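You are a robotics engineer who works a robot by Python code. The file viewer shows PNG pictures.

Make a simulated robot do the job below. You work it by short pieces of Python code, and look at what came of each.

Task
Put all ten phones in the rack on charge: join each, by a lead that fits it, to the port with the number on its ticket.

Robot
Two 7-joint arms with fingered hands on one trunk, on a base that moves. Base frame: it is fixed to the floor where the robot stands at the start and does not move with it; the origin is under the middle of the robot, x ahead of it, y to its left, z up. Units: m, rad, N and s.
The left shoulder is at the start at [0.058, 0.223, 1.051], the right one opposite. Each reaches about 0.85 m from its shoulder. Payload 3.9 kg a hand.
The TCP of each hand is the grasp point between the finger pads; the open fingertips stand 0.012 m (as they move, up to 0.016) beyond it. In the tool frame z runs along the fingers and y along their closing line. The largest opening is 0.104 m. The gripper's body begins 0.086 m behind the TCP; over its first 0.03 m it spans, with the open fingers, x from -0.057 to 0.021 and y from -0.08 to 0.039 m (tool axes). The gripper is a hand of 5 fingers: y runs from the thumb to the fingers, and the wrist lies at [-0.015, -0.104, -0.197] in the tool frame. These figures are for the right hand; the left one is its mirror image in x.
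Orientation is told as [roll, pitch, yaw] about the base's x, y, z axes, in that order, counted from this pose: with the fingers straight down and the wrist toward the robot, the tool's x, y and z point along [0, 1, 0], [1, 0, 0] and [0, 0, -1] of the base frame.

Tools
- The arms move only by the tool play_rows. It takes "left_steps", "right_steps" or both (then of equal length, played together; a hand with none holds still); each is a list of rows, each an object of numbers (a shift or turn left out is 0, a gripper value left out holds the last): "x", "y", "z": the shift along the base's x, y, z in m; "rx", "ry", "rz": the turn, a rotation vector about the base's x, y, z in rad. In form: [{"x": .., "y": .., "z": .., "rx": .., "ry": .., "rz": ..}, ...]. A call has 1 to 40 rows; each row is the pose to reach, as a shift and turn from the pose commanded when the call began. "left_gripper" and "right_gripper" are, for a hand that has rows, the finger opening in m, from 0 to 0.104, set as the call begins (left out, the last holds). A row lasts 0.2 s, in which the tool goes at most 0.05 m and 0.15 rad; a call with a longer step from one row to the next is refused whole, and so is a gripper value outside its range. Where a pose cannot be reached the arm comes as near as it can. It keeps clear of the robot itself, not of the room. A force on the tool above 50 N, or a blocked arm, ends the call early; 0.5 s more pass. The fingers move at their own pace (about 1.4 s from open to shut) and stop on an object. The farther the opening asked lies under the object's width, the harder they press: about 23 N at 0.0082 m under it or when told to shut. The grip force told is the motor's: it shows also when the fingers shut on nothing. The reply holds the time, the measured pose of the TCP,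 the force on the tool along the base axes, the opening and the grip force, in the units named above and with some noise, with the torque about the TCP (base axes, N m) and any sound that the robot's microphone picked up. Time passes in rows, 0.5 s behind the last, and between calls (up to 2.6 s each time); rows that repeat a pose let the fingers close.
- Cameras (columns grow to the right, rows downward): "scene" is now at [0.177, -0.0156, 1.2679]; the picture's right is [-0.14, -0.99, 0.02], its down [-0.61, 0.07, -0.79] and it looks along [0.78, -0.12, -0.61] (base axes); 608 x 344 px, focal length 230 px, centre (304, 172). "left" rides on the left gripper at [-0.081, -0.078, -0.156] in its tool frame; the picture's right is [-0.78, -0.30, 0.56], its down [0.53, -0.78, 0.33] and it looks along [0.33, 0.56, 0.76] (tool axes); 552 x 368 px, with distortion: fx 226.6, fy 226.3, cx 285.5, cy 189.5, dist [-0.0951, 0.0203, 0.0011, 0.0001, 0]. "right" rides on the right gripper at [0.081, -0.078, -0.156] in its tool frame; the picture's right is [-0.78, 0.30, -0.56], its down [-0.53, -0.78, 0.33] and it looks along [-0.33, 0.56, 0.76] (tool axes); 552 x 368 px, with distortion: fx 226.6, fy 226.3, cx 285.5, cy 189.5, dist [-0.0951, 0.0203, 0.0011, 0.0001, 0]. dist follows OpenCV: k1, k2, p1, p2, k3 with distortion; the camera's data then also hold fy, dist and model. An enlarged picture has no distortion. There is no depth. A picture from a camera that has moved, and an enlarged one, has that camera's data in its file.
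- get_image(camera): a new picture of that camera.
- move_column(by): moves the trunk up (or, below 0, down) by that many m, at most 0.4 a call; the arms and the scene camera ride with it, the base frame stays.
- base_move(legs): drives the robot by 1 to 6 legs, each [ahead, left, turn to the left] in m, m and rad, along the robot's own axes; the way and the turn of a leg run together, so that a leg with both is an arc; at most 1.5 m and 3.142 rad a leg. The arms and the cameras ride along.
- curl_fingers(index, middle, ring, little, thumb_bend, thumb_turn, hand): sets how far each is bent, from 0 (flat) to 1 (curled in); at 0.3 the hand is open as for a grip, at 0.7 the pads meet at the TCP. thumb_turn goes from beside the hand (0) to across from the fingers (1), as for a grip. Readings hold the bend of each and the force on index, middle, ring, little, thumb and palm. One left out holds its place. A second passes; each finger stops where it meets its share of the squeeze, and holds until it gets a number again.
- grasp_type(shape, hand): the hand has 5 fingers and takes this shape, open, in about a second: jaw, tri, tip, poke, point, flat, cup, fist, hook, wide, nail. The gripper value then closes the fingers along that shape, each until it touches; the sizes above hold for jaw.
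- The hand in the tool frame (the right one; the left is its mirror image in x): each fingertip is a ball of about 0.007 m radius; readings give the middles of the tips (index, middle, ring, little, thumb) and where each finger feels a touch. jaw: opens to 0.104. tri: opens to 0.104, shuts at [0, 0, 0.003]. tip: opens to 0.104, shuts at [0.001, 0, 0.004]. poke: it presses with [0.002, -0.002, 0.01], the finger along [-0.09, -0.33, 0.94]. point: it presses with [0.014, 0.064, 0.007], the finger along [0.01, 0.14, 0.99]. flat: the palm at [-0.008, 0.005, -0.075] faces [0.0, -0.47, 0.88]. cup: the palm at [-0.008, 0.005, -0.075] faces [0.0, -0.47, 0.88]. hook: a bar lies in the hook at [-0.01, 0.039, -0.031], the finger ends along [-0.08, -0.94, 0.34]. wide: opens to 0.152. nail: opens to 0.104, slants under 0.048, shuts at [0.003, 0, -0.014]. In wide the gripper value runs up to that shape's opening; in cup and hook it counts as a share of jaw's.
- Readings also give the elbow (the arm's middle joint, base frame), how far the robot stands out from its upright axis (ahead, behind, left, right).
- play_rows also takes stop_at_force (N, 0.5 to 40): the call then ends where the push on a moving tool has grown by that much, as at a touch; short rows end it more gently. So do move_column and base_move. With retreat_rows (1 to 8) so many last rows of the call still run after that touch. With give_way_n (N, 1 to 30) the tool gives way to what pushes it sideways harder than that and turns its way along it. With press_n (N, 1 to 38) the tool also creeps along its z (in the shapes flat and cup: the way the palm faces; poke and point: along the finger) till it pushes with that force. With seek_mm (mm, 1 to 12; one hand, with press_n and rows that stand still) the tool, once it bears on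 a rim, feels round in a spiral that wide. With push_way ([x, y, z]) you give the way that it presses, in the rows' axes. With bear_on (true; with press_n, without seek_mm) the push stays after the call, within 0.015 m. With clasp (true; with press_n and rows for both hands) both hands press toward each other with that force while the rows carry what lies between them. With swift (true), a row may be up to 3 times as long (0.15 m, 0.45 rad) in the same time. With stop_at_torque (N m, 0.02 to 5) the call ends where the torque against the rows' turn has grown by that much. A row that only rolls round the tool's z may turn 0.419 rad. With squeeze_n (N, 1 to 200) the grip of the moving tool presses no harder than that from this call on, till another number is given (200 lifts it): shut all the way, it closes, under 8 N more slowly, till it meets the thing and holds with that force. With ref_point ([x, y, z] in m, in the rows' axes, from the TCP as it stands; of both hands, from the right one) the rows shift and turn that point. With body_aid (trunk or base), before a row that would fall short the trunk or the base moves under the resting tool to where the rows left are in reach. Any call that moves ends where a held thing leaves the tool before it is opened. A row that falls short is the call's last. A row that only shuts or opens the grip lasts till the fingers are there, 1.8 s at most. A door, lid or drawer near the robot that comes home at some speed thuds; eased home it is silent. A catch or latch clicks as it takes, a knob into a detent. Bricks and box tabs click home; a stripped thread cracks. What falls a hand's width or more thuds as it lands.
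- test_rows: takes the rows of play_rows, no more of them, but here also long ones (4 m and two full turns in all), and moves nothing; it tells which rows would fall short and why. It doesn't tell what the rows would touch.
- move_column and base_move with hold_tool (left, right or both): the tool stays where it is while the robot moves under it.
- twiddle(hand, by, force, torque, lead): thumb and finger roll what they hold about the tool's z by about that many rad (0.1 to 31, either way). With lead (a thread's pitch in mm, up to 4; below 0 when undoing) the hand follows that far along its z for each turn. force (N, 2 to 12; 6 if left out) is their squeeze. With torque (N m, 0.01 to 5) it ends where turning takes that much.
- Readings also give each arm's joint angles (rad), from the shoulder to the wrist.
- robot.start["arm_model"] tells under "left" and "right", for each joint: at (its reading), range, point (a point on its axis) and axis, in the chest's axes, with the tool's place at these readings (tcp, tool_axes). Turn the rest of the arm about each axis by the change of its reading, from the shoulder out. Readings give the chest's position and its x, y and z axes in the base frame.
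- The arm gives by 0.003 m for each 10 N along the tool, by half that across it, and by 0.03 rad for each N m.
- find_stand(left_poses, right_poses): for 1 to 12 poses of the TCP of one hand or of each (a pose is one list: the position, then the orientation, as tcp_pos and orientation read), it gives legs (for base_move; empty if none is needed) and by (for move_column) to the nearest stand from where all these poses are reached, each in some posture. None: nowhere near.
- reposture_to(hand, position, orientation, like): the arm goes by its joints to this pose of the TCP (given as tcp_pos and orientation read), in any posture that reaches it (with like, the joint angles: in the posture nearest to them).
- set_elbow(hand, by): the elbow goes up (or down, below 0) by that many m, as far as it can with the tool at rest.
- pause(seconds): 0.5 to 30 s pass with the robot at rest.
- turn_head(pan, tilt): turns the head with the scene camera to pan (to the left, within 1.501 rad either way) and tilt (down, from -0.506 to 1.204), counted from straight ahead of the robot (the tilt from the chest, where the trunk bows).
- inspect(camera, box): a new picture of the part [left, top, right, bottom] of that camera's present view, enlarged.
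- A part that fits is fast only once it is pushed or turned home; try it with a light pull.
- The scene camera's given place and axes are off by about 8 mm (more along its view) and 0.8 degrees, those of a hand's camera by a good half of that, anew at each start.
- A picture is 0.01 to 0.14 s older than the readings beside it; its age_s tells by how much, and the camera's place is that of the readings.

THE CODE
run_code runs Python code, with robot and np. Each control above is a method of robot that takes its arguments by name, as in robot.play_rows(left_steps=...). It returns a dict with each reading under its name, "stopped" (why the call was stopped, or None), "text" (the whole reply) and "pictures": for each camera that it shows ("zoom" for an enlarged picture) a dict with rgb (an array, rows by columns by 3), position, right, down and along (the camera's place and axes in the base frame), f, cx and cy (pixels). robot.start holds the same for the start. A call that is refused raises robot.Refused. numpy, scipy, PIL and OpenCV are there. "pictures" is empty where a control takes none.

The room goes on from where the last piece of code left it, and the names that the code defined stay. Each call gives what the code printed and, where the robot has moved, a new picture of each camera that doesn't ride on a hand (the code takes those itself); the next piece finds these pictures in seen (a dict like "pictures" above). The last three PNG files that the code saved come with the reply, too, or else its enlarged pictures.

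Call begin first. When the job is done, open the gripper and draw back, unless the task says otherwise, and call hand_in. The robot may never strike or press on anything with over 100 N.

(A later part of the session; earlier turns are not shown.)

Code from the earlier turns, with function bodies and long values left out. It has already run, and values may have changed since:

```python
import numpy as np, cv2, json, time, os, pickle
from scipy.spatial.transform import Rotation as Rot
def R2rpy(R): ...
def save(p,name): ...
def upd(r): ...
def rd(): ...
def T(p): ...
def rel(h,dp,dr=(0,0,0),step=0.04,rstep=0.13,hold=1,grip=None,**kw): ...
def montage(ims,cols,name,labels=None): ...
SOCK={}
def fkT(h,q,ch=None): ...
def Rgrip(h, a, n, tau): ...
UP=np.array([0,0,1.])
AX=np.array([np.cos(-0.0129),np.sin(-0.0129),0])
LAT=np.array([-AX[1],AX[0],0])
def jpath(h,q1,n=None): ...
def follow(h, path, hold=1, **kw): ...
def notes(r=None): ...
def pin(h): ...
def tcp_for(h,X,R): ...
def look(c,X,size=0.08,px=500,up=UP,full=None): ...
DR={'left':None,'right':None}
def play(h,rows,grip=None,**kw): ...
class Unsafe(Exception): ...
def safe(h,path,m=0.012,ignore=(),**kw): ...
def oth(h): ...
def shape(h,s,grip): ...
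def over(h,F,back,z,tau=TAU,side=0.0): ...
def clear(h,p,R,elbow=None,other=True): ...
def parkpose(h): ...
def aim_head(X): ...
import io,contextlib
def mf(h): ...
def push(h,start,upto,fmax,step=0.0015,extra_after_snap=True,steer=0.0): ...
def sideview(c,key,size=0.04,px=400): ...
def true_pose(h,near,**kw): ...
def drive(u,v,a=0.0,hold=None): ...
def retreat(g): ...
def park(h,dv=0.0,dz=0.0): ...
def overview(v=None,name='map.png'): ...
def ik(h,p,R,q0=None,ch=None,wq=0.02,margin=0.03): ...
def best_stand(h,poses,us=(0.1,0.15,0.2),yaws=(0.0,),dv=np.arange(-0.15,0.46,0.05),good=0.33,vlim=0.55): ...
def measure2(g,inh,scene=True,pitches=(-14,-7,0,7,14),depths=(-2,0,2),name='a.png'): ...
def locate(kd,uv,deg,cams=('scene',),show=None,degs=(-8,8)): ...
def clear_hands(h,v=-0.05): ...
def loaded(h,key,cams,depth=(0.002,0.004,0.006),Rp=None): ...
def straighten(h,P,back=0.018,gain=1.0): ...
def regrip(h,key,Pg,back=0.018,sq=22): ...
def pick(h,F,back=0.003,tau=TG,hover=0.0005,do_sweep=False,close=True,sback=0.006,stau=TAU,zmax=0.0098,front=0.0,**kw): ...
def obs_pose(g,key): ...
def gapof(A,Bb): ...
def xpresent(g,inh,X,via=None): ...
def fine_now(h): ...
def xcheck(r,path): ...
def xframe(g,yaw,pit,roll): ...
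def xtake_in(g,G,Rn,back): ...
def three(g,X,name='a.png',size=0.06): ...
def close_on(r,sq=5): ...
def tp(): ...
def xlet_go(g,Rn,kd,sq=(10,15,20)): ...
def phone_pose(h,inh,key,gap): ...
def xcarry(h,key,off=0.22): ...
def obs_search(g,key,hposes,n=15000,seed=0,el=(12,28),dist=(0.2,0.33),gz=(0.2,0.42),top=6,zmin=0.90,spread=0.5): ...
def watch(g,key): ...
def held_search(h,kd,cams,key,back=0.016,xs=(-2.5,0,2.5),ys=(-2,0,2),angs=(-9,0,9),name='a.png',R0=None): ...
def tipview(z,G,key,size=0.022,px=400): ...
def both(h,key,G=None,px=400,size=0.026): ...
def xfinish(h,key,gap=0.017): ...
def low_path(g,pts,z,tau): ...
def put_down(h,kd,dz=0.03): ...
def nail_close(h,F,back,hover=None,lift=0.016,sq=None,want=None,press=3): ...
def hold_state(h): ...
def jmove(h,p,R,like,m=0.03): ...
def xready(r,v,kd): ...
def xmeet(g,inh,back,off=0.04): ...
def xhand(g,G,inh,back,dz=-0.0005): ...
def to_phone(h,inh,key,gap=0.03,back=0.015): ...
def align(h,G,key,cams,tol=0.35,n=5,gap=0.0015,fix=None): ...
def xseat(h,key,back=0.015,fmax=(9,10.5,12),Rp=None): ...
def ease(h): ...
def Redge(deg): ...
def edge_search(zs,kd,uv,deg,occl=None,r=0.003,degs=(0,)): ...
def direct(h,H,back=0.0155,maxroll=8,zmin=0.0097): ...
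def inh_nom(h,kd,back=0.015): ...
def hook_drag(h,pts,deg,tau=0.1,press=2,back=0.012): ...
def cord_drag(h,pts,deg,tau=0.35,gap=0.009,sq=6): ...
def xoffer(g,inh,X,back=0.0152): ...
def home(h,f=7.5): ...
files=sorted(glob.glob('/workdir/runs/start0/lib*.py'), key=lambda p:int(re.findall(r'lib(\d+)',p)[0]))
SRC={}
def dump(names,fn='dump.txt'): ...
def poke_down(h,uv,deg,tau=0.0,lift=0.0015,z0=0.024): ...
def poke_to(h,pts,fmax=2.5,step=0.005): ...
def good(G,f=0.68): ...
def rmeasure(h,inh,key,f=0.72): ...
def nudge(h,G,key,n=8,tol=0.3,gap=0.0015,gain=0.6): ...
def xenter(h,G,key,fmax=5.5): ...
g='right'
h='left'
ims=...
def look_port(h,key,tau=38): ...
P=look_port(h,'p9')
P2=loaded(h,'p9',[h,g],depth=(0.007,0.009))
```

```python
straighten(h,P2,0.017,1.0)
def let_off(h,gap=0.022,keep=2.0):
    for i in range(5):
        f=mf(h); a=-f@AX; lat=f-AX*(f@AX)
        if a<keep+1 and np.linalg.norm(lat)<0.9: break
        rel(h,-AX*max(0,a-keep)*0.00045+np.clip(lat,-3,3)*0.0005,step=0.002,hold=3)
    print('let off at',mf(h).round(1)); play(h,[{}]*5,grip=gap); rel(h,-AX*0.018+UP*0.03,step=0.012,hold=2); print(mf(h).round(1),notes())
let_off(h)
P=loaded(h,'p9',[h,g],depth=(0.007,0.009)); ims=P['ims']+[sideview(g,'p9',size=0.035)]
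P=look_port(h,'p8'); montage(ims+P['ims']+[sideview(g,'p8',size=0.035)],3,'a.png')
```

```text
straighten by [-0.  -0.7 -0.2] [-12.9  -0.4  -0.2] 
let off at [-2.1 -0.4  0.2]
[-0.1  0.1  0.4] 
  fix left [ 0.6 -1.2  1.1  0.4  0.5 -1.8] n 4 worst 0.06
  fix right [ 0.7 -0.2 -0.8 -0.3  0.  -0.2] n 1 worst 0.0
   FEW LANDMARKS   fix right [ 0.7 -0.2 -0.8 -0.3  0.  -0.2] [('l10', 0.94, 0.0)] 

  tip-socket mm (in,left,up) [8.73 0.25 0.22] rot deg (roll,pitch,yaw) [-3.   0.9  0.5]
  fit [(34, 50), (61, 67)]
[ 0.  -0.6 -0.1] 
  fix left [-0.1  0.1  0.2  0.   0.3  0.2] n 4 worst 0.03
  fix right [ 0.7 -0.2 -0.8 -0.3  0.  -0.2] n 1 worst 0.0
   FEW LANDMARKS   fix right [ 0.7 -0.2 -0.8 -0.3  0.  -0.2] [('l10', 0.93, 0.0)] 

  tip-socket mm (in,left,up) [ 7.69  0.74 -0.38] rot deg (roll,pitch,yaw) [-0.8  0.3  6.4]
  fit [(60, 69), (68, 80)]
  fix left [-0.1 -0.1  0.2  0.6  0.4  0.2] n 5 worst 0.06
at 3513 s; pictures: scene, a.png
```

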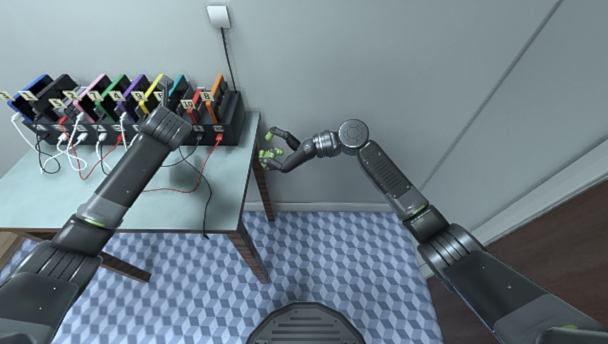

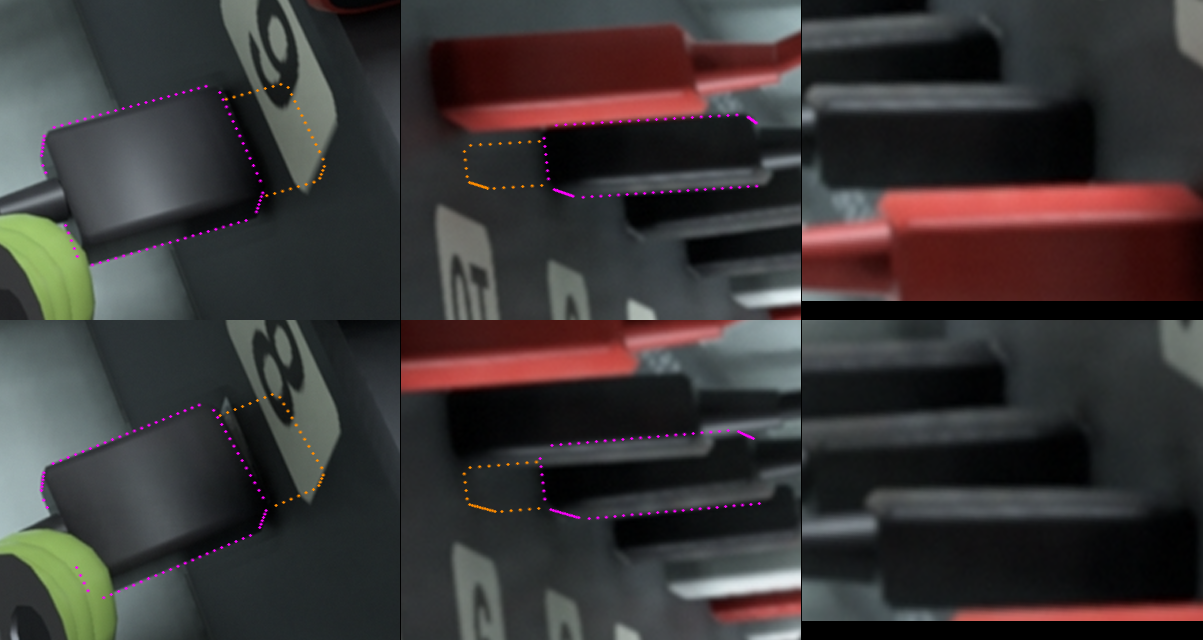

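```python
def press_home(h,key,P,back=0.017,fmax=11):
    regrip(h,key,P,back=back,sq=18); res=push(h,0,0.010,fmax,step=0.0012)
    P2=loaded(h,key,[h,oth(h)],depth=(0.007,0.009))
    if max(abs(P2['err'][1][1:]))>1.5: straighten(h,P2,back,1.0)
    let_off(h); P=loaded(h,key,[h,oth(h)],depth=(0.007,0.009)); montage(P2['ims']+P['ims'],4,'a.png'); return P
P=press_home(h,'p8',P)
```

```text
regrip 0.0093 [18.9, 16.8] [-0.9  1.2  0.2]
 straightened by [0.  2.2 0.2] [-2.8  0.2 -0.1]
push  1.2:[-4.0, 0.1, -0.0]  2.4:[-7.2, -0.1, -0.1]  3.6:[-7.8, 0.5, 0.3]  4.8:[-8.5, 0.5, -0.2]  6.0:[-10.2, -0.3, 0.8]  7.2:[-11.1, -0.5, 0.8]
  fix left [ 0.1 -0.3  0.3  0.4  0.6 -0.4] n 3 worst 0.06
  fix right [ 0.6 -0.2 -0.9 -0.3  0.  -0.2] n 1 worst 0.0
   FEW LANDMARKS   fix right [ 0.6 -0.2 -0.9 -0.3  0.  -0.2] [('l10', 0.94, 0.0)] 

  tip-socket mm (in,left,up) [ 7.85 -0.16 -0.22] rot deg (roll,pitch,yaw) [ 5.5 -0.2 -7.3]
  fit [(45, 58), (33, 37)]
straighten by [-0.  -2.3  0.1] [-10.4   2.2   0.2] 
let off at [-1.2 -0.3  0.2]
[ 0.1 -0.1 -0.2] 
  fix left [ 1.2  0.4 -1.   0.2  0.1 -2.3] n 4 worst 0.11
  fix right [ 0.1 -0.  -0.3 -0.1  0.  -0. ] n 1 worst 0.0
   FEW LANDMARKS   fix right [ 0.1 -0.  -0.3 -0.1  0.  -0. ] [('l10', 0.97, 0.0)] 

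  tip-socket mm (in,left,up) [ 7.69 -0.25  0.14] rot deg (roll,pitch,yaw) [ 5.8  0.3 -3.1]
  fit [(48, 66), (68, 76)]
at 3535 s; pictures: scene, a.png
```

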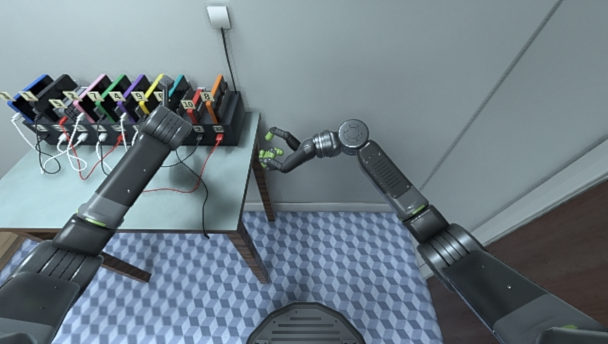

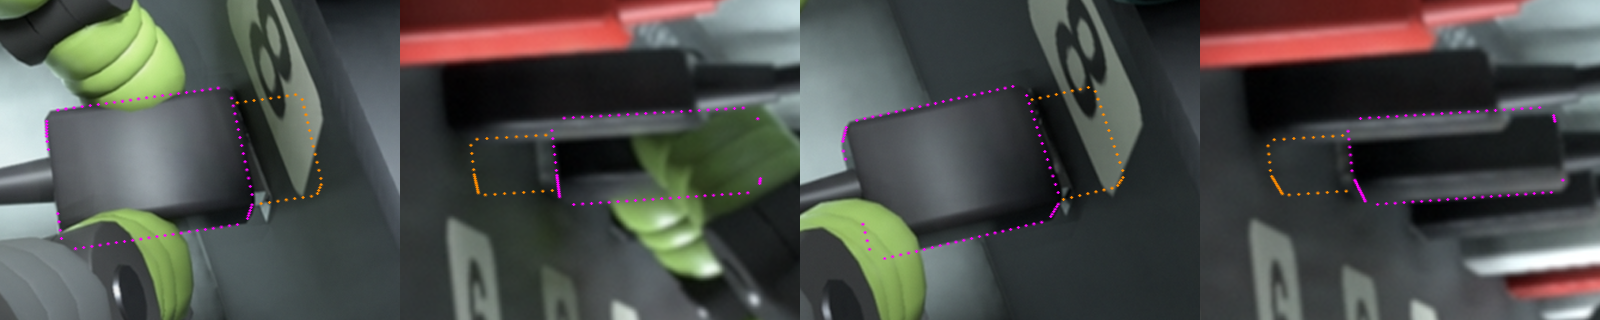

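```python
def press_home(h,key,P,back=0.016,fmax=10,cams=None):
    cams=cams or [h,oth(h)]
    with contextlib.redirect_stdout(io.StringIO()): true_pose(h,SOCK[key],skip=(key,))
    Xp=P['o']-P['R'][:,0]*back; cur=DR[h][0]+DR[h][1]@pin(h); d=Xp-cur
    rel(h,d*0.3+AX*(d@AX)*0.5+LAT*(d@LAT)*0.7,step=0.01,hold=0); cur=DR[h][0]+DR[h][1]@pin(h); rel(h,Xp-cur,step=0.006,hold=2)
    if np.linalg.norm(mf(h))>3: raise Unsafe('touched on the way to the plug')
    play(h,[{}]*7,grip=0.0,squeeze_n=5); play(h,[{}]*4,squeeze_n=14); hold_state(h); ease(h)
    push(h,0,0.008,6,step=0.0012); ims=[]
    for i in range(6):
        with contextlib.redirect_stdout(io.StringIO()): Q=loaded(h,key,cams,depth=(0.007,0.009))
        e,w=Q['err']; print(' ',e.round(2),w.round(1),Q['inl'],mf(h).round(1)); ims=Q['ims']
        if e[0]>8.55 and max(abs(w[1:]))<2: break
        if max(abs(w[1:]))>1.5: straighten(h,Q,back,0.8)
        if -mf(h)@AX<fmax: rel(h,AX*0.001,hold=3)
        if notes(): print(notes())
    let_off(h)
    with contextlib.redirect_stdout(io.StringIO()): Q=loaded(h,key,cams,depth=(0.007,0.009))
    print('after',Q['err'][0].round(2),Q['err'][1].round(1),Q['inl']); montage(ims+Q['ims'],4,'a.png'); return Q
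P=press_home(h,'p8',P)
```

```text
left gap 0.0093 [13.1, 13.1] [[-4.1, 8.1, 4.2], [-1.6, -7.6, 2.8]] [[-4.8, 11.5, 3.9], [0.1, -13.1, 2.8]]
eased [-1.2 -0.5  0.2]
push  1.2:[-4.4, -0.2, -0.2]  2.4:[-6.8, -0.4, 0.5]
  [ 8.07 -0.44  0.31] [ 6.4 -0.8 -7.1] [(41, 55), (17, 33)] [-6.8 -0.4  0.5]
straighten by [-0.  -1.7  0.2] [-6.1  1.4  0. ] 
  [ 7.96 -0.53  0.4 ] [ 6.4 -1.2 -7.2] [(42, 56), (30, 35)] [-7.   1.8 -0.1]
straighten by [-0.  -1.7  0.3] [-6.8  3.2 -0.2] 
  [ 8.12 -0.37  0.96] [ 0.7 -5.4 -7.1] [(32, 53), (36, 41)] [-6.9  3.6  0.3]
straighten by [-0.  -1.7  1.3] [-7.3  4.3 -0.2] 
  [ 8.3  -0.31 -0.14] [ 1.5 -1.  -7. ] [(33, 48), (32, 37)] [-8.2  4.  -0.4]
straighten by [-0.  -1.6  0.2] [-7.6  4.9 -0.2] 
  [ 7.45  3.08 -0.72] [-8.  -3.7  8.6] [(15, 29), (40, 47)] [-8.5  4.7 -0.2]
straighten by [0.  2.1 0.9] [-8.9  3.3 -1.1] 
  [ 8.66 -0.02 -1.19] [ 2.5  2.6 -5.8] [(36, 44), (12, 27)] [-9.2  3.1 -1.4]
straighten by [-0.  -1.3 -0.6] [-9.4  4.3 -1.1] 
let off at [-0.8  0.8 -0.4]
[-0.5 -0.2 -0.2] 
after [ 8.36 -0.09 -0.39] [ 5.3  1.1 -0.4] [(47, 68), (67, 81)]
at 3563 s; pictures: scene, a.png
```

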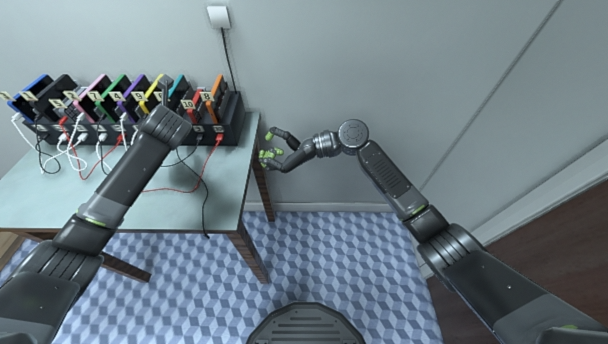

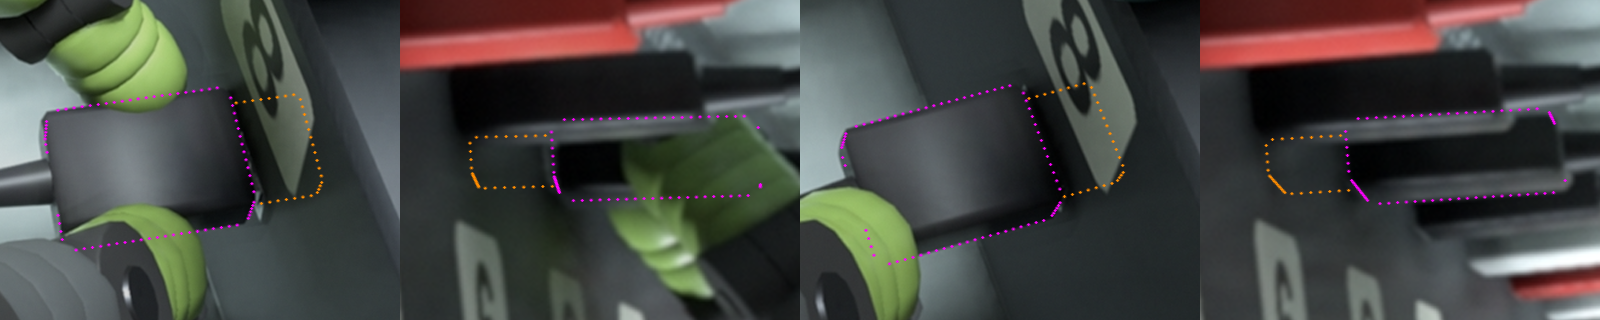

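```python
rel(h,-AX*0.03+UP*0.02,step=0.015,hold=0); clear_hands(h,v=-0.15); overview()
```

```text
base [ 0.1542 -0.1429 -0.0125]
at 3582 s; pictures: scene, map.png
```

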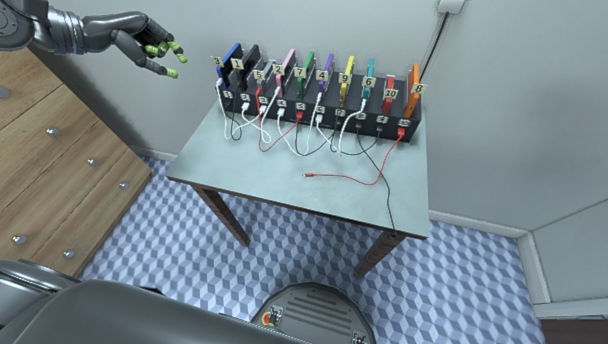

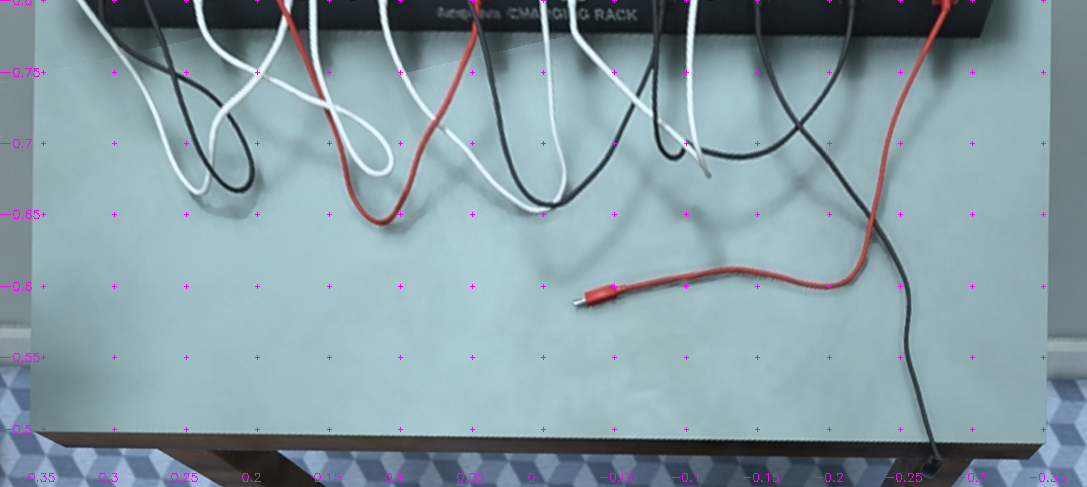

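```python
g='right'; h='left'; key='s9'
drive(0.15,-0.18); aim_head([0.59,-0.04,0.79]); F=locate('B',(0.592,-0.03),105,show='b.png')
print(best_stand(g,[over(g,F,0.004,0.05,0.03),over(g,F,0.004,0.007,0.03)],vlim=0.4))
F,inh=pick(g,F,back=0.004,tau=np.radians(2),hover=None)
```

```text
base [ 0.1487 -0.1806  0.0005] 
B [ 0.5908 -0.0298  0.785 ] 104.8 [(63, 76)]
(array([ 0.149, -0.181,  0.001]), 0.4)
refit 106.7 [(69, 72)] moved [0.3 1.  0.1] 
line up [-0.2  0.8  0. ] [(55, 57)] 106.6
nails down, tips z 5.1 6.6 [[0.0054, 0.0117, -0.0075], None, None, None, None]
closed 0.0062 [5.7, 3.2] [[3.7, 6.7, -10.1], [2.2, -5.0, -15.7]] [0.8 0.1 2.6]
lifted 7 0.0048 [5.3, 5.4] [[2.3, 2.4, -11.8], [1.3, -4.6, -12.8]] [[4.4, 8.3, -14.3], [3.1, -11.4, -16.3]]
at 3598 s; pictures: scene, b.png, p.png
```

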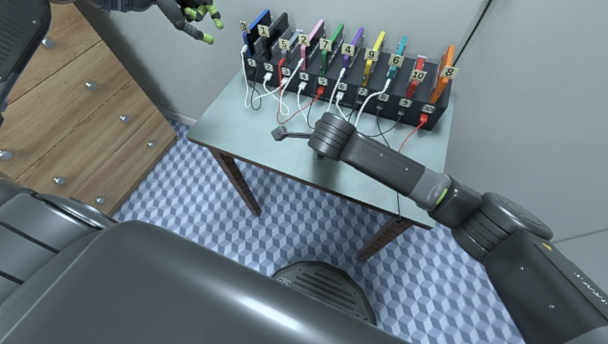

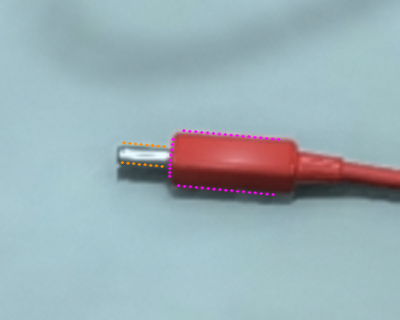

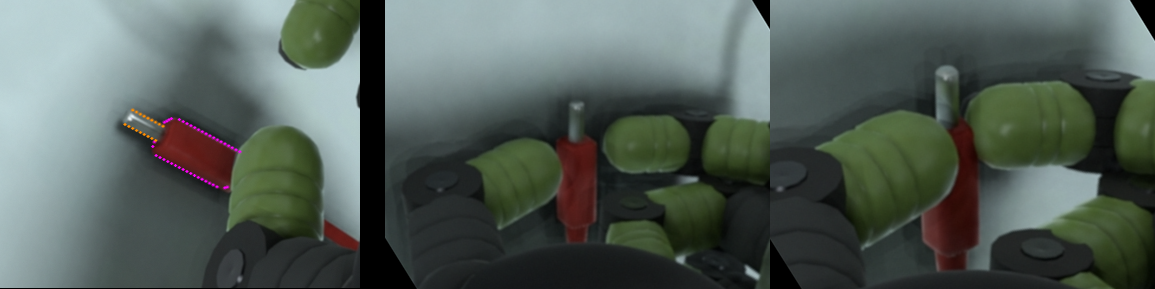

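```python
G=xoffer(g,inh,[0.645,-0.185,0.935]); print(mf(g).round(1))
```

```text
right gap 0.005 [5.3, 5.2] [[1.9, 2.7, -12.1], [1.7, -5.3, -13.6]] [[4.4, 8.3, -14.3], [3.1, -11.4, -16.3]]
hands [(0.0614, 14, 10), (0.0246, 14, 9)] [-0.963, 2.124, 0.504, 2.246, 2.447, 0.37, 1.976]
Traceback (most recent call last):
  File "code313", line 1, in <module>
    G=xoffer(g,inh,[0.645,-0.185,0.935]); print(mf(g).round(1))
Unsafe: left out of reach 0.133 q [-1.15  2.57  0.54  2.43  2.86  1.39  0.89]
at 3611 s; pictures: scene
```

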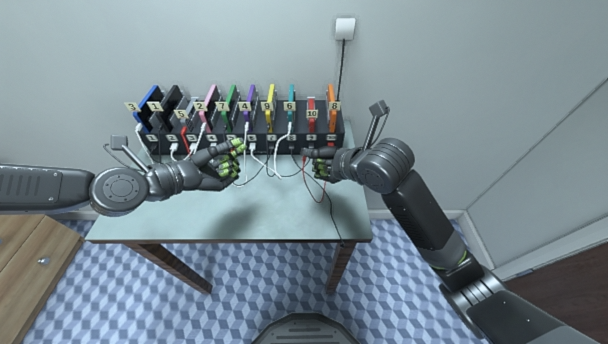

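```python
print(T(rd()['left_elbow']).round(3))
for i in range(3):
    upd(robot.set_elbow(hand='left',by=-0.12)); print(rd()['left_joint angles'],T(rd()['left_elbow']).round(3),notes())
    if rd()['left_joint angles'][5]<-0.5: break
hold_state(g)
```

```text
[0.343 0.317 1.214]
[-1.131, 2.009, 0.737, 2.248, 2.782, 0.29, 1.56] [0.329 0.332 1.173] left hand out of reach, approached as far as the arm can: row 1
[-1.129, 2.009, 0.735, 2.248, 2.78, 0.29, 1.562] [0.329 0.332 1.173] left hand out of reach, approached as far as the arm can: row 1
[-1.129, 2.009, 0.735, 2.248, 2.78, 0.29, 1.564] [0.329 0.332 1.173] left hand out of reach, approached as far as the arm can: row 1
right gap 0.005 [5.3, 5.3] [[2.5, 2.6, -12.1], [2.2, -4.9, -12.2]] [[3.8, 9.0, -14.5], [3.1, -11.4, -16.3]]
at 3613 s; pictures: scene
```

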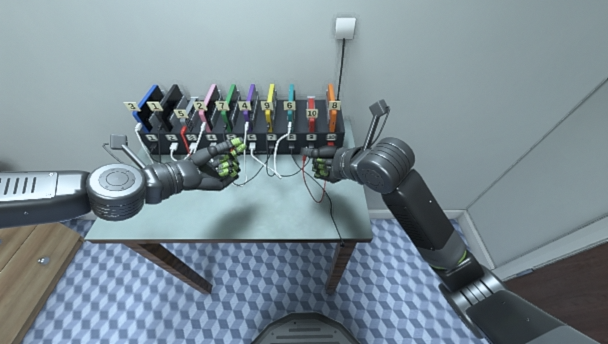

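```python
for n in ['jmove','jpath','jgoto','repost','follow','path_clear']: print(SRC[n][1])
q=np.array(rd()['left_joint angles']); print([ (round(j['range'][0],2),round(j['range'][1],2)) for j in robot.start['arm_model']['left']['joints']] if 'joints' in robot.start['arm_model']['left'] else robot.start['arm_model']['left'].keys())
for q6 in (0.29,0,-0.3,-0.6):
    q1=q.copy(); q1[5]=q6; p,R=fkT('left',q1)[:2]; print(q6,p.round(3),R2rpy(R).round(2),{a:(round(v[0],3),v[1]) for a,v in clear('left',p,R,fkT('left',q1)[2][3]).items() if v[0]<0.08})
```

```text
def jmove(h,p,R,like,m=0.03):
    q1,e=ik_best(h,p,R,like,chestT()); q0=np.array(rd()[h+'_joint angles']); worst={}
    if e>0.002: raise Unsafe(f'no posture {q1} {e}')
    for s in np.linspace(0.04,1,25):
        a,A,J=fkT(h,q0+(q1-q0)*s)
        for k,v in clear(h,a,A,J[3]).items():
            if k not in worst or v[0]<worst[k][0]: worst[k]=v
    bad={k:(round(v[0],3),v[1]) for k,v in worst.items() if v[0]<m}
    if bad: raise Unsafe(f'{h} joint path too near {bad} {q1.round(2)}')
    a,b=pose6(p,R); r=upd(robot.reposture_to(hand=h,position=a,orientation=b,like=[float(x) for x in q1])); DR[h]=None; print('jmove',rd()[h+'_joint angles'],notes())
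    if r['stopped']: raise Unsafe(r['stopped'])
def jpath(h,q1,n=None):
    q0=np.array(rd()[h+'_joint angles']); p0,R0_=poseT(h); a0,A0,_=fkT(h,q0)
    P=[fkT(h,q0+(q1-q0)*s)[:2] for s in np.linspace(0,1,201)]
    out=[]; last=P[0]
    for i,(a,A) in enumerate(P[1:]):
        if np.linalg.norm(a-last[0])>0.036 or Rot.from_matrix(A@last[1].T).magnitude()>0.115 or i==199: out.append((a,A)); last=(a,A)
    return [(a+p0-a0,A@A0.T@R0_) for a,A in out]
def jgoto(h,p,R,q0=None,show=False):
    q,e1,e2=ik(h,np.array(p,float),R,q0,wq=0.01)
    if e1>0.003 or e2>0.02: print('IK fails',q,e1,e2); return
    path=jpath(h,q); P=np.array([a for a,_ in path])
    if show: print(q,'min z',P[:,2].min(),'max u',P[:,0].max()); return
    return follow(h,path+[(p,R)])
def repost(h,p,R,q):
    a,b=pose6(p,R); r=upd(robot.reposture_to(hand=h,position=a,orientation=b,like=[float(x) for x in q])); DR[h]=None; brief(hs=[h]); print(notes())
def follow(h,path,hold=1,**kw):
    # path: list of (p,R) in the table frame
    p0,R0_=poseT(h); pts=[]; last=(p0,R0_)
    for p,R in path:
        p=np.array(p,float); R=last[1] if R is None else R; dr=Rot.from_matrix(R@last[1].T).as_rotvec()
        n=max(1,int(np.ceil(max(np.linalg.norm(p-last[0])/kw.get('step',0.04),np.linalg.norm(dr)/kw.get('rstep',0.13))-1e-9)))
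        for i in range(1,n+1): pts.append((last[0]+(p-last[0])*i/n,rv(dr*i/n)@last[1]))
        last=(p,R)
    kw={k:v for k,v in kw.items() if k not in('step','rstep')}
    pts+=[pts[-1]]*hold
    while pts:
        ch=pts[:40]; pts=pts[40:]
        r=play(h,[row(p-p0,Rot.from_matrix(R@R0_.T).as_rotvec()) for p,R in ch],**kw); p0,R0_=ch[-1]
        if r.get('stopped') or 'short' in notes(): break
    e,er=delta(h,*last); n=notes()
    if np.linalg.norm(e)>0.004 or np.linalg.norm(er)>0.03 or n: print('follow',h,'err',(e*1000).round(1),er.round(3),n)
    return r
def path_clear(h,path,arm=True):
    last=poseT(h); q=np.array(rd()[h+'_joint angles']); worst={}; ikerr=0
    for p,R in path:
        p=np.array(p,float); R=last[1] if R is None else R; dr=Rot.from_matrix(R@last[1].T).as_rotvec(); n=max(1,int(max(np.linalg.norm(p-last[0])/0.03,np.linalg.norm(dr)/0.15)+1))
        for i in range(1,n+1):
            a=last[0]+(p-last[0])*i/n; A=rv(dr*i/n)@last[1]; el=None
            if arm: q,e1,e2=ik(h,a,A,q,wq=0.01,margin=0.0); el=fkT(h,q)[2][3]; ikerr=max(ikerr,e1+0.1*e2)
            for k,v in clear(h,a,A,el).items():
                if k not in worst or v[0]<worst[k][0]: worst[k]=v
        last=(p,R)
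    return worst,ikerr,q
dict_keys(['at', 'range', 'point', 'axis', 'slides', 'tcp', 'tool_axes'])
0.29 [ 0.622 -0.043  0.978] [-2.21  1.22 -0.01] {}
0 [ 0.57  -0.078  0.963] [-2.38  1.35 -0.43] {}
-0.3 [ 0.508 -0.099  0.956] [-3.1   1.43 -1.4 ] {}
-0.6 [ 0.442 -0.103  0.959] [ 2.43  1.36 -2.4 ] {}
at 3613 s; pictures: none, as the robot has not moved
```

```python
q1=np.array(rd()['left_joint angles']); q1[5]=-0.45
follow('left',jpath('left',q1),hold=1); print(rd()['left_joint angles'],notes())
if rd()['left_joint angles'][5]<-0.15:
    for i in range(3):
        upd(robot.set_elbow(hand='left',by=-0.11)); print(rd()['left_joint angles'],T(rd()['left_elbow']).round(3),notes())
        if T(rd()['left_elbow'])[2]<1.0: break
hold_state(g)
```

```text
[-1.178, 1.993, 0.785, 2.243, 2.73, -0.461, 1.6] 
[-1.178, 1.991, 0.785, 2.243, 2.73, -0.463, 1.599] [0.324 0.337 1.172] left hand out of reach, approached as far as the arm can: row 1
[-1.178, 1.991, 0.785, 2.243, 2.73, -0.463, 1.6] [0.324 0.337 1.172] left hand out of reach, approached as far as the arm can: row 1
[-1.178, 1.991, 0.785, 2.243, 2.73, -0.463, 1.6] [0.324 0.337 1.172] left hand out of reach, approached as far as the arm can: row 1
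right gap 0.005 [5.3, 5.3] [[2.0, 2.9, -12.0], [2.0, -4.2, -12.6]] [[3.8, 9.0, -14.5], [3.1, -11.4, -16.3]]
at 3616 s; pictures: scene
```

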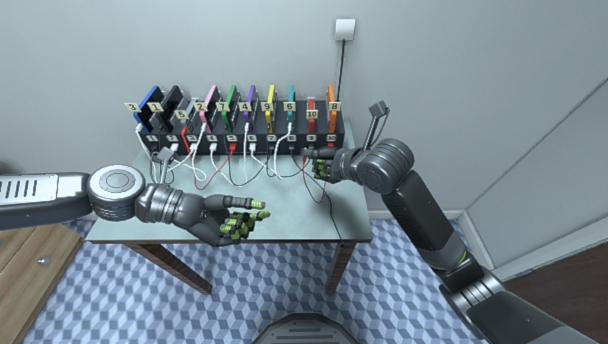

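```python
print(np.round(robot.start['arm_model']['left']['range'],2).tolist())
def swivel(h,q,dz,n=12):
    from scipy.optimize import least_squares
    p,R,J=fkT(h,q); z0=J[3][2]; out=[]
    for s in np.linspace(0,1,n+1)[1:]:
        def f(x):
            a,A,Jx=fkT(h,x); return np.r_[a-p,0.3*Rot.from_matrix(A@R.T).as_rotvec(),Jx[3][2]-z0-dz*s,1e-4*(x-q)]
        q=least_squares(f,q).x; out.append(q)
    return np.array(out)
q=np.array(rd()['left_joint angles']); print(swivel('left',q,-0.27,9).round(2))
qt=np.array([0.3,0.9,-0.35,2.25,1.0,-0.8,2.6])
for s in np.linspace(0,1,7):
    q1=q+(qt-q)*s; p,R,J=fkT('left',q1); print(q1.round(2),p.round(3),J[3].round(2),{a:(round(v[0],3),v[1]) for a,v in clear('left',p,R,J[3]).items() if v[0]<0.08})
```

```text
[[-1.15, 2.97], [-0.4, 2.57], [-2.57, 2.57], [0.03, 2.51], [-2.86, 2.86], [-2.01, 2.01], [-3.0, 3.0]]
[[-1.4   1.93  1.05  2.24  2.5  -0.52  1.81]
 [-1.69  1.89  1.39  2.24  2.32 -0.59  1.96]
 [-2.02  1.89  1.75  2.24  2.19 -0.68  2.08]
 [-2.3   1.93  2.08  2.24  2.08 -0.77  2.17]
 [-2.52  1.99  2.34  2.24  1.99 -0.87  2.23]
 [-2.68  2.07  2.54  2.24  1.91 -0.97  2.29]
 [-2.78  2.16  2.7   2.24  1.85 -1.08  2.33]
 [-2.85  2.27  2.82  2.24  1.78 -1.21  2.36]
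 [-2.9   2.4   2.93  2.24  1.72 -1.34  2.39]]
[-1.18  1.99  0.78  2.24  2.73 -0.46  1.6 ] [ 0.475 -0.102  0.956] [0.32 0.34 1.17] {}
[-0.93  1.81  0.6   2.24  2.44 -0.52  1.77] [ 0.496 -0.038  0.951] [0.26 0.36 1.17] {}
[-0.69  1.63  0.41  2.25  2.15 -0.58  1.93] [0.511 0.01  0.945] [0.21 0.37 1.14] {}
[-0.44  1.45  0.22  2.25  1.86 -0.63  2.1 ] [0.527 0.034 0.936] [0.18 0.37 1.09] {}
[-0.19  1.26  0.03  2.25  1.58 -0.69  2.27] [0.55  0.032 0.931] [0.17 0.36 1.04] {}
[ 0.05  1.08 -0.16  2.25  1.29 -0.74  2.43] [0.581 0.004 0.939] [0.2  0.33 0.98] {}
[ 0.3   0.9  -0.35  2.25  1.   -0.8   2.6 ] [ 0.615 -0.046  0.97 ] [0.25 0.3  0.94] {}
at 3616 s; pictures: none, as the robot has not moved
```

```python
q1=q+(qt-q)*0.5
follow('left',jpath('left',q1),hold=2); q2=np.array(rd()['left_joint angles']); print(q2,T(rd()['left_elbow']).round(3),notes())
print(swivel('left',q2,-0.18,6).round(2)); print(swivel('left',q2,0.04,2).round(2)); hold_state(g)
```

```text
[-0.621  1.531  0.353  2.244  1.934 -0.552  2.063] [0.19  0.37  1.121] 
[[-0.35  1.43  0.14  2.24  1.84 -0.65  2.12]
 [-0.28  1.33  0.13  2.24  1.77 -0.76  2.16]
 [-0.23  1.23  0.14  2.24  1.71 -0.86  2.19]
 [-0.19  1.13  0.16  2.24  1.66 -0.97  2.2 ]
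 [-0.15  1.03  0.19  2.24  1.61 -1.09  2.21]
 [-0.11  0.91  0.22  2.24  1.56 -1.21  2.21]]
[[ 0.12  1.6  -0.43  2.24  2.01 -0.49  2.01]
 [-0.18  1.67 -0.16  2.24  2.11 -0.42  1.93]]
right gap 0.005 [5.4, 5.3] [[2.4, 3.0, -10.6], [1.7, -4.7, -11.7]] [[3.8, 9.0, -14.5], [3.1, -11.4, -16.3]]
at 3618 s; pictures: scene
```

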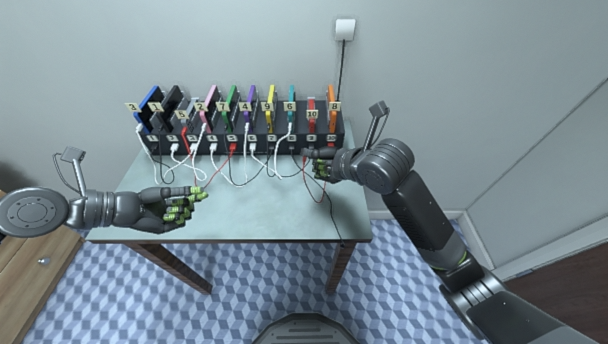

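```python
upd(robot.set_elbow(hand='left',by=-0.16)); print(rd()['left_joint angles'],T(rd()['left_elbow']).round(3),notes())
if rd()['left_joint angles'][1]<1.25:
    xmeet(g,inh,0.0152); print(rd()['left_joint angles']); G=measure2(g,inh,pitches=(-12,0,12),depths=(-2,0,2)); hold_state(g)
```

```text
[-0.143, 1.012, 0.195, 2.246, 1.602, -1.108, 2.213] [0.166 0.323 0.965] 
hands [(0.0614, 14, 10), (0.0245, 14, 9)] [0.232, 0.71, -0.183, 2.253, 1.023, -0.951, 2.684]
[0.326, 0.082, -1.037, 2.145, -0.942, -1.653, 2.576]
  fix right [-0.2  0.  -0.2  1.4 -0.2 -0.7] n 5 worst 0.04
  fix left [-0.3 -0.9 -0.  -0.9  0.5  0.4] n 5 worst 0.05
plug shift [-3.7  0.3  2.5] [-5.   0.1  2.8] [(32, 33), (32, 34), (16, 28)] giver pinch [-0.3 -0.6  3.9]
right gap 0.005 [5.3, 5.3] [[1.8, 3.3, -12.3], [1.6, -4.4, -12.9]] [[3.8, 9.0, -14.5], [3.1, -11.4, -16.3]]
at 3626 s; pictures: scene, a.png
```

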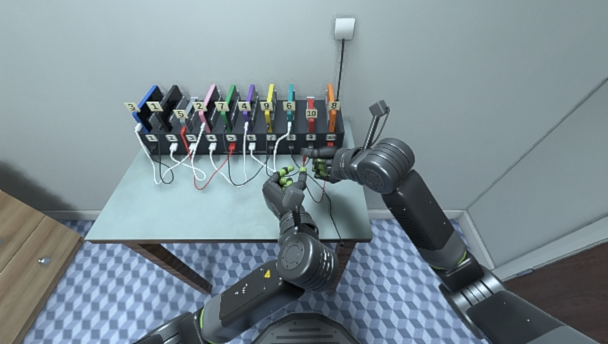

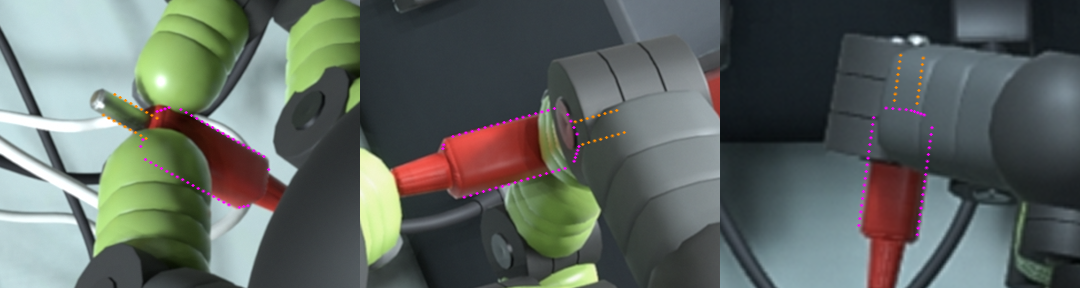

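```python
xhand(g,G,inh,0.0142); inh=inh_nom(h,'B',0.0155)
G=to_phone(h,inh,key,back=0.0155); print(G['err'])
```

```text
hands [(0.0175, 10, 9), (0.0047, 9, 9)]
in place [-0.2  1.5  0.2] [6.4, 6.4] [None, None, None, None, [0.0015, -0.0223, 0.0031]] 
receiver closed 0.0021 [5.2, 4.8] [0.3 0.5 0. ] contact-centre [[-0.2, -4.7, 1.9], [-0.2, 6.3, -0.6]] giver [6.5, 6.4] 
held 0.0026 [19.2, 19.2] contact-centre [[-1.1, -4.1, 0.2], [-0.2, 4.7, 0.9]] [[-0.8, 7.4, 3.8], [-2.1, -10.2, 1.8]] 
base [ 0.1544 -0.3034 -0.0025] 
base [ 0.1478 -0.4302 -0.0015] 
[0.675, 0.229, -0.569, 1.819, -0.431, -1.92, 2.056] [-0.  -0.7 -0. ]
left gap 0.0022 [18.3, 18.3] [[-1.1, 3.0, 4.1], [-1.2, -5.1, 3.1]] [[-0.8, 7.4, 3.8], [-1.5, -10.1, 3.0]]
search [(45, 47), (48, 49)] pinch in plug [-15.7  -1.2   0.2]
  tip-socket mm (in,left,up) [-29.54   0.01   1.91] rot deg (roll,pitch,yaw) [ 0.1 -3.4 -2.9]
(array([-29.5352,   0.007 ,   1.9093]), array([ 0.0886, -3.4368, -2.9207]))
at 3660 s; pictures: scene, b.png, a.png
```

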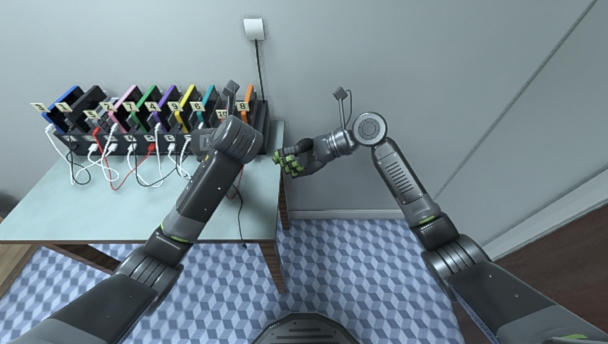

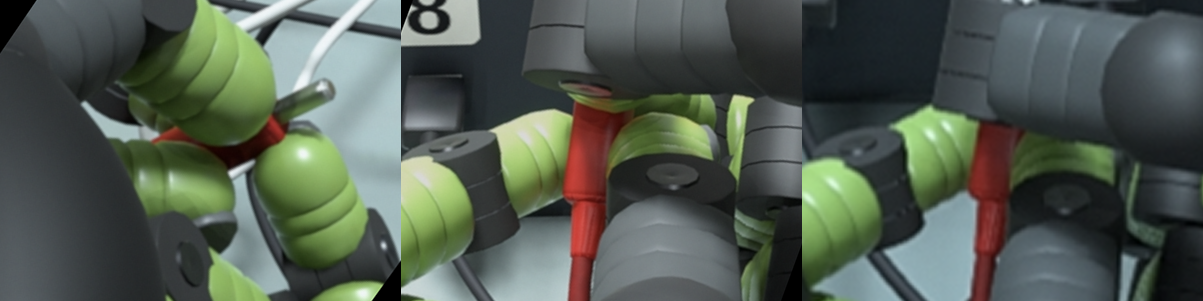

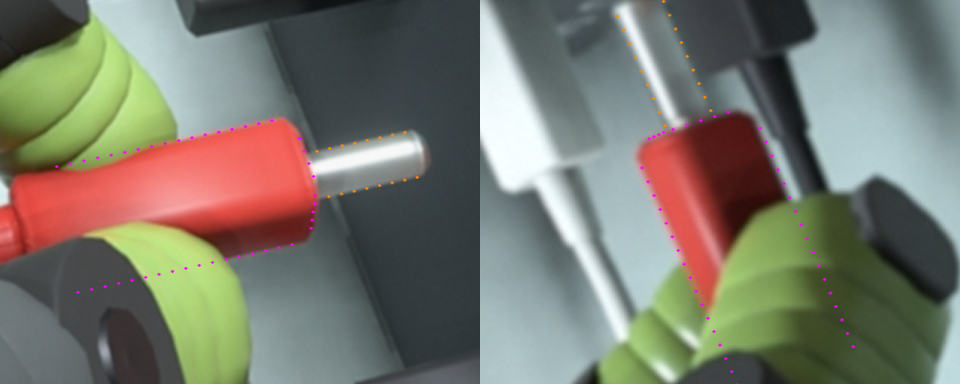

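```python
G,res=xenter(h,G,key); hold_state(h); snap=res[1] or (not res[2] and xseat(h,key,back=0.0157,Rp=G['R'])); print('snap',snap); hold_state(h)
```

```text
seated room {'rack': (0.015, 0), 'phones': (0.001, 0), 'tickets': (0.009, 0), 's8': (0.009, 5)} q [ 0.81  0.15 -0.56  1.56 -0.41 -1.88  2.06] 0.0
  m [-6.99 -2.14 -0.14] [-0.   0.9 -1.7] [(44, 46), (40, 45)] [ 0.1 -0.1 -0. ] [-0.8  0.3] 
  m [-3.79 -0.22  0.29] [ 0.  -0.8 -0.7] [(43, 47), (42, 42)] [ 0.  -0.3  0.2] [-0.8  0.3] 
  m [-2.2  -0.13  0.23] [ 0.  -0.9 -1. ] [(43, 46), (41, 42)] [-0.   0.1 -0.1] [-0.8  0.3] 
push  -1.2:[0.3, 0.0, 0.2]  -0.2:[-0.0, -0.1, -0.1]  0.8:[-0.6, 0.0, -0.2]  1.8:[-1.5, -0.0, -0.1]  2.8:[-2.1, -0.2, -0.2]  3.8:[-2.6, 0.2, -0.2]  4.8:[-3.6, 0.2, 0.1]  5.8:[-4.9, -0.4, -0.2]  6.8:[-5.5, -0.2, 0.4]  7.8:[-6.9, 0.4, -0.1]
left gap 0.0022 [19.3, 19.4] [[-0.9, 3.0, 4.0], [-0.1, -4.8, 4.0]] [[-0.8, 7.4, 3.8], [0.1, -8.6, 2.8]]
  fix left [ 0.4 -0.6 -0.1  0.3  0.2 -0.9] n 4 worst 0.05
  fix right [ 0.5  0.5 -0.3  1.   1.5  1.2] n 3 worst 0.1
  tip-socket mm (in,left,up) [ 5.21  0.39 -0.39] rot deg (roll,pitch,yaw) [-0.   0.6 -0.8]
  fit [(29, 32), (31, 31)]
push  1.0:[-7.5, 0.2, -0.2]  2.0:[-6.0, -0.4, 0.5]  3.0:[-6.3, -0.7, -0.3] heard: snap
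snap True
left gap 0.0022 [19.0, 19.5] [[-1.3, 3.1, 3.7], [-0.7, -4.8, 2.8]] [[-0.8, 7.4, 3.8], [-1.6, -10.1, 2.8]]
at 3678 s; pictures: scene, a.png, b.png
```

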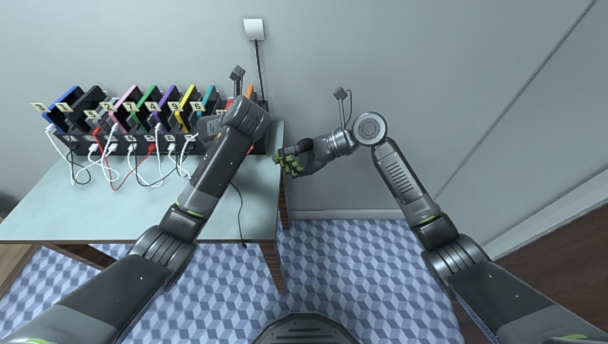

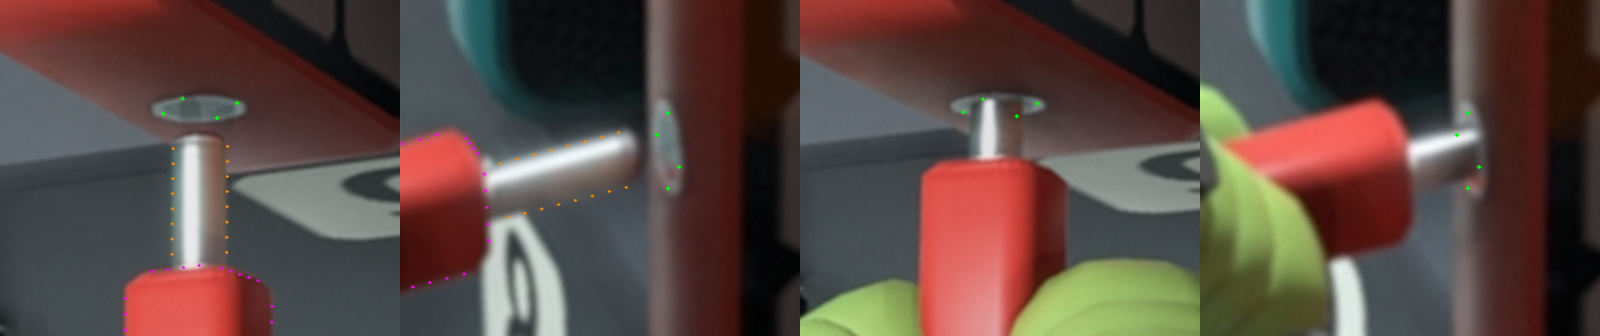

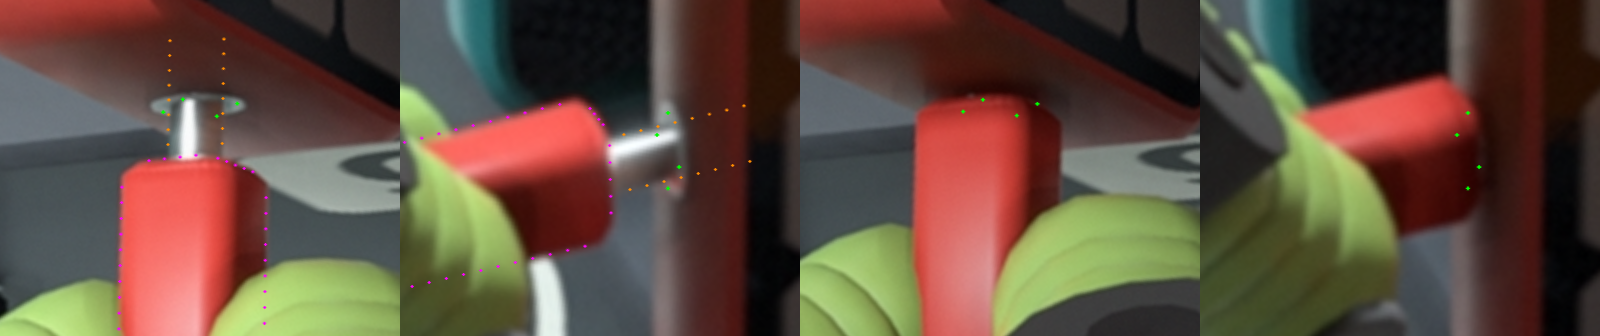

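```python
home(h); ease(h); xfinish(h,key)
def elbows():
    for a in('left','right'):
        q=rd()[a+'_joint angles']
        if 1.1<q[1]<1.6 and q[5]<-0.1: upd(robot.set_elbow(hand=a,by=-0.1)); print('lowered',a,notes())
        print(a,rd()[a+'_joint angles'],T(rd()[a+'_elbow']).round(2))
elbows(); retreat(g); park(h,0.05,0.04); elbows(); p,R=parkpose(g); safe(g,[(p+[0,0,0.03],R)],ignore=('room',)); drive(0.15,-0.15); park('right',0.2,0.04); park('left',0.15,0.04); elbows()
overview(); aim_head([0.5,-0.26,0.77]); save(look('scene',[0.49,-0.27,0.77],0.08,px=500)[0],'b.png')
```

```text
home [-6.4, -8.1]
eased [-8.1 -0.2 -0.1]
pushed 8.8 pull [-4.1 -2.4 -0.8  0.5  0.3  0.6 -0.6 -1.3 -2.5] 
[-0.5  0.1 -0.5] 
left [0.824, 0.148, -0.531, 1.695, -0.457, -2.011, 1.988] [ 0.41 -0.17  0.91]
right [0.714, 0.215, -0.508, 1.6, 1.395, -1.379, 1.663] [ 0.39 -0.71  0.89]
left [0.581, 0.583, 0.122, 2.232, 1.038, -1.578, 0.557] [ 0.33 -0.02  0.91]
right [0.641, 0.412, -0.361, 1.796, 1.553, -1.489, 1.703] [ 0.36 -0.77  0.89]
base [ 0.1485 -0.1487  0.0055] 
left [0.492, 0.698, 0.38, 2.025, 1.251, -1.578, 0.297] [0.3  0.29 0.92]
lowered right 
right [0.639, 0.525, 0.565, 1.92, 1.141, -1.855, 0.098] [ 0.35 -0.55  0.91]
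at 3712 s; pictures: scene, a.png, map.png, b.png
```

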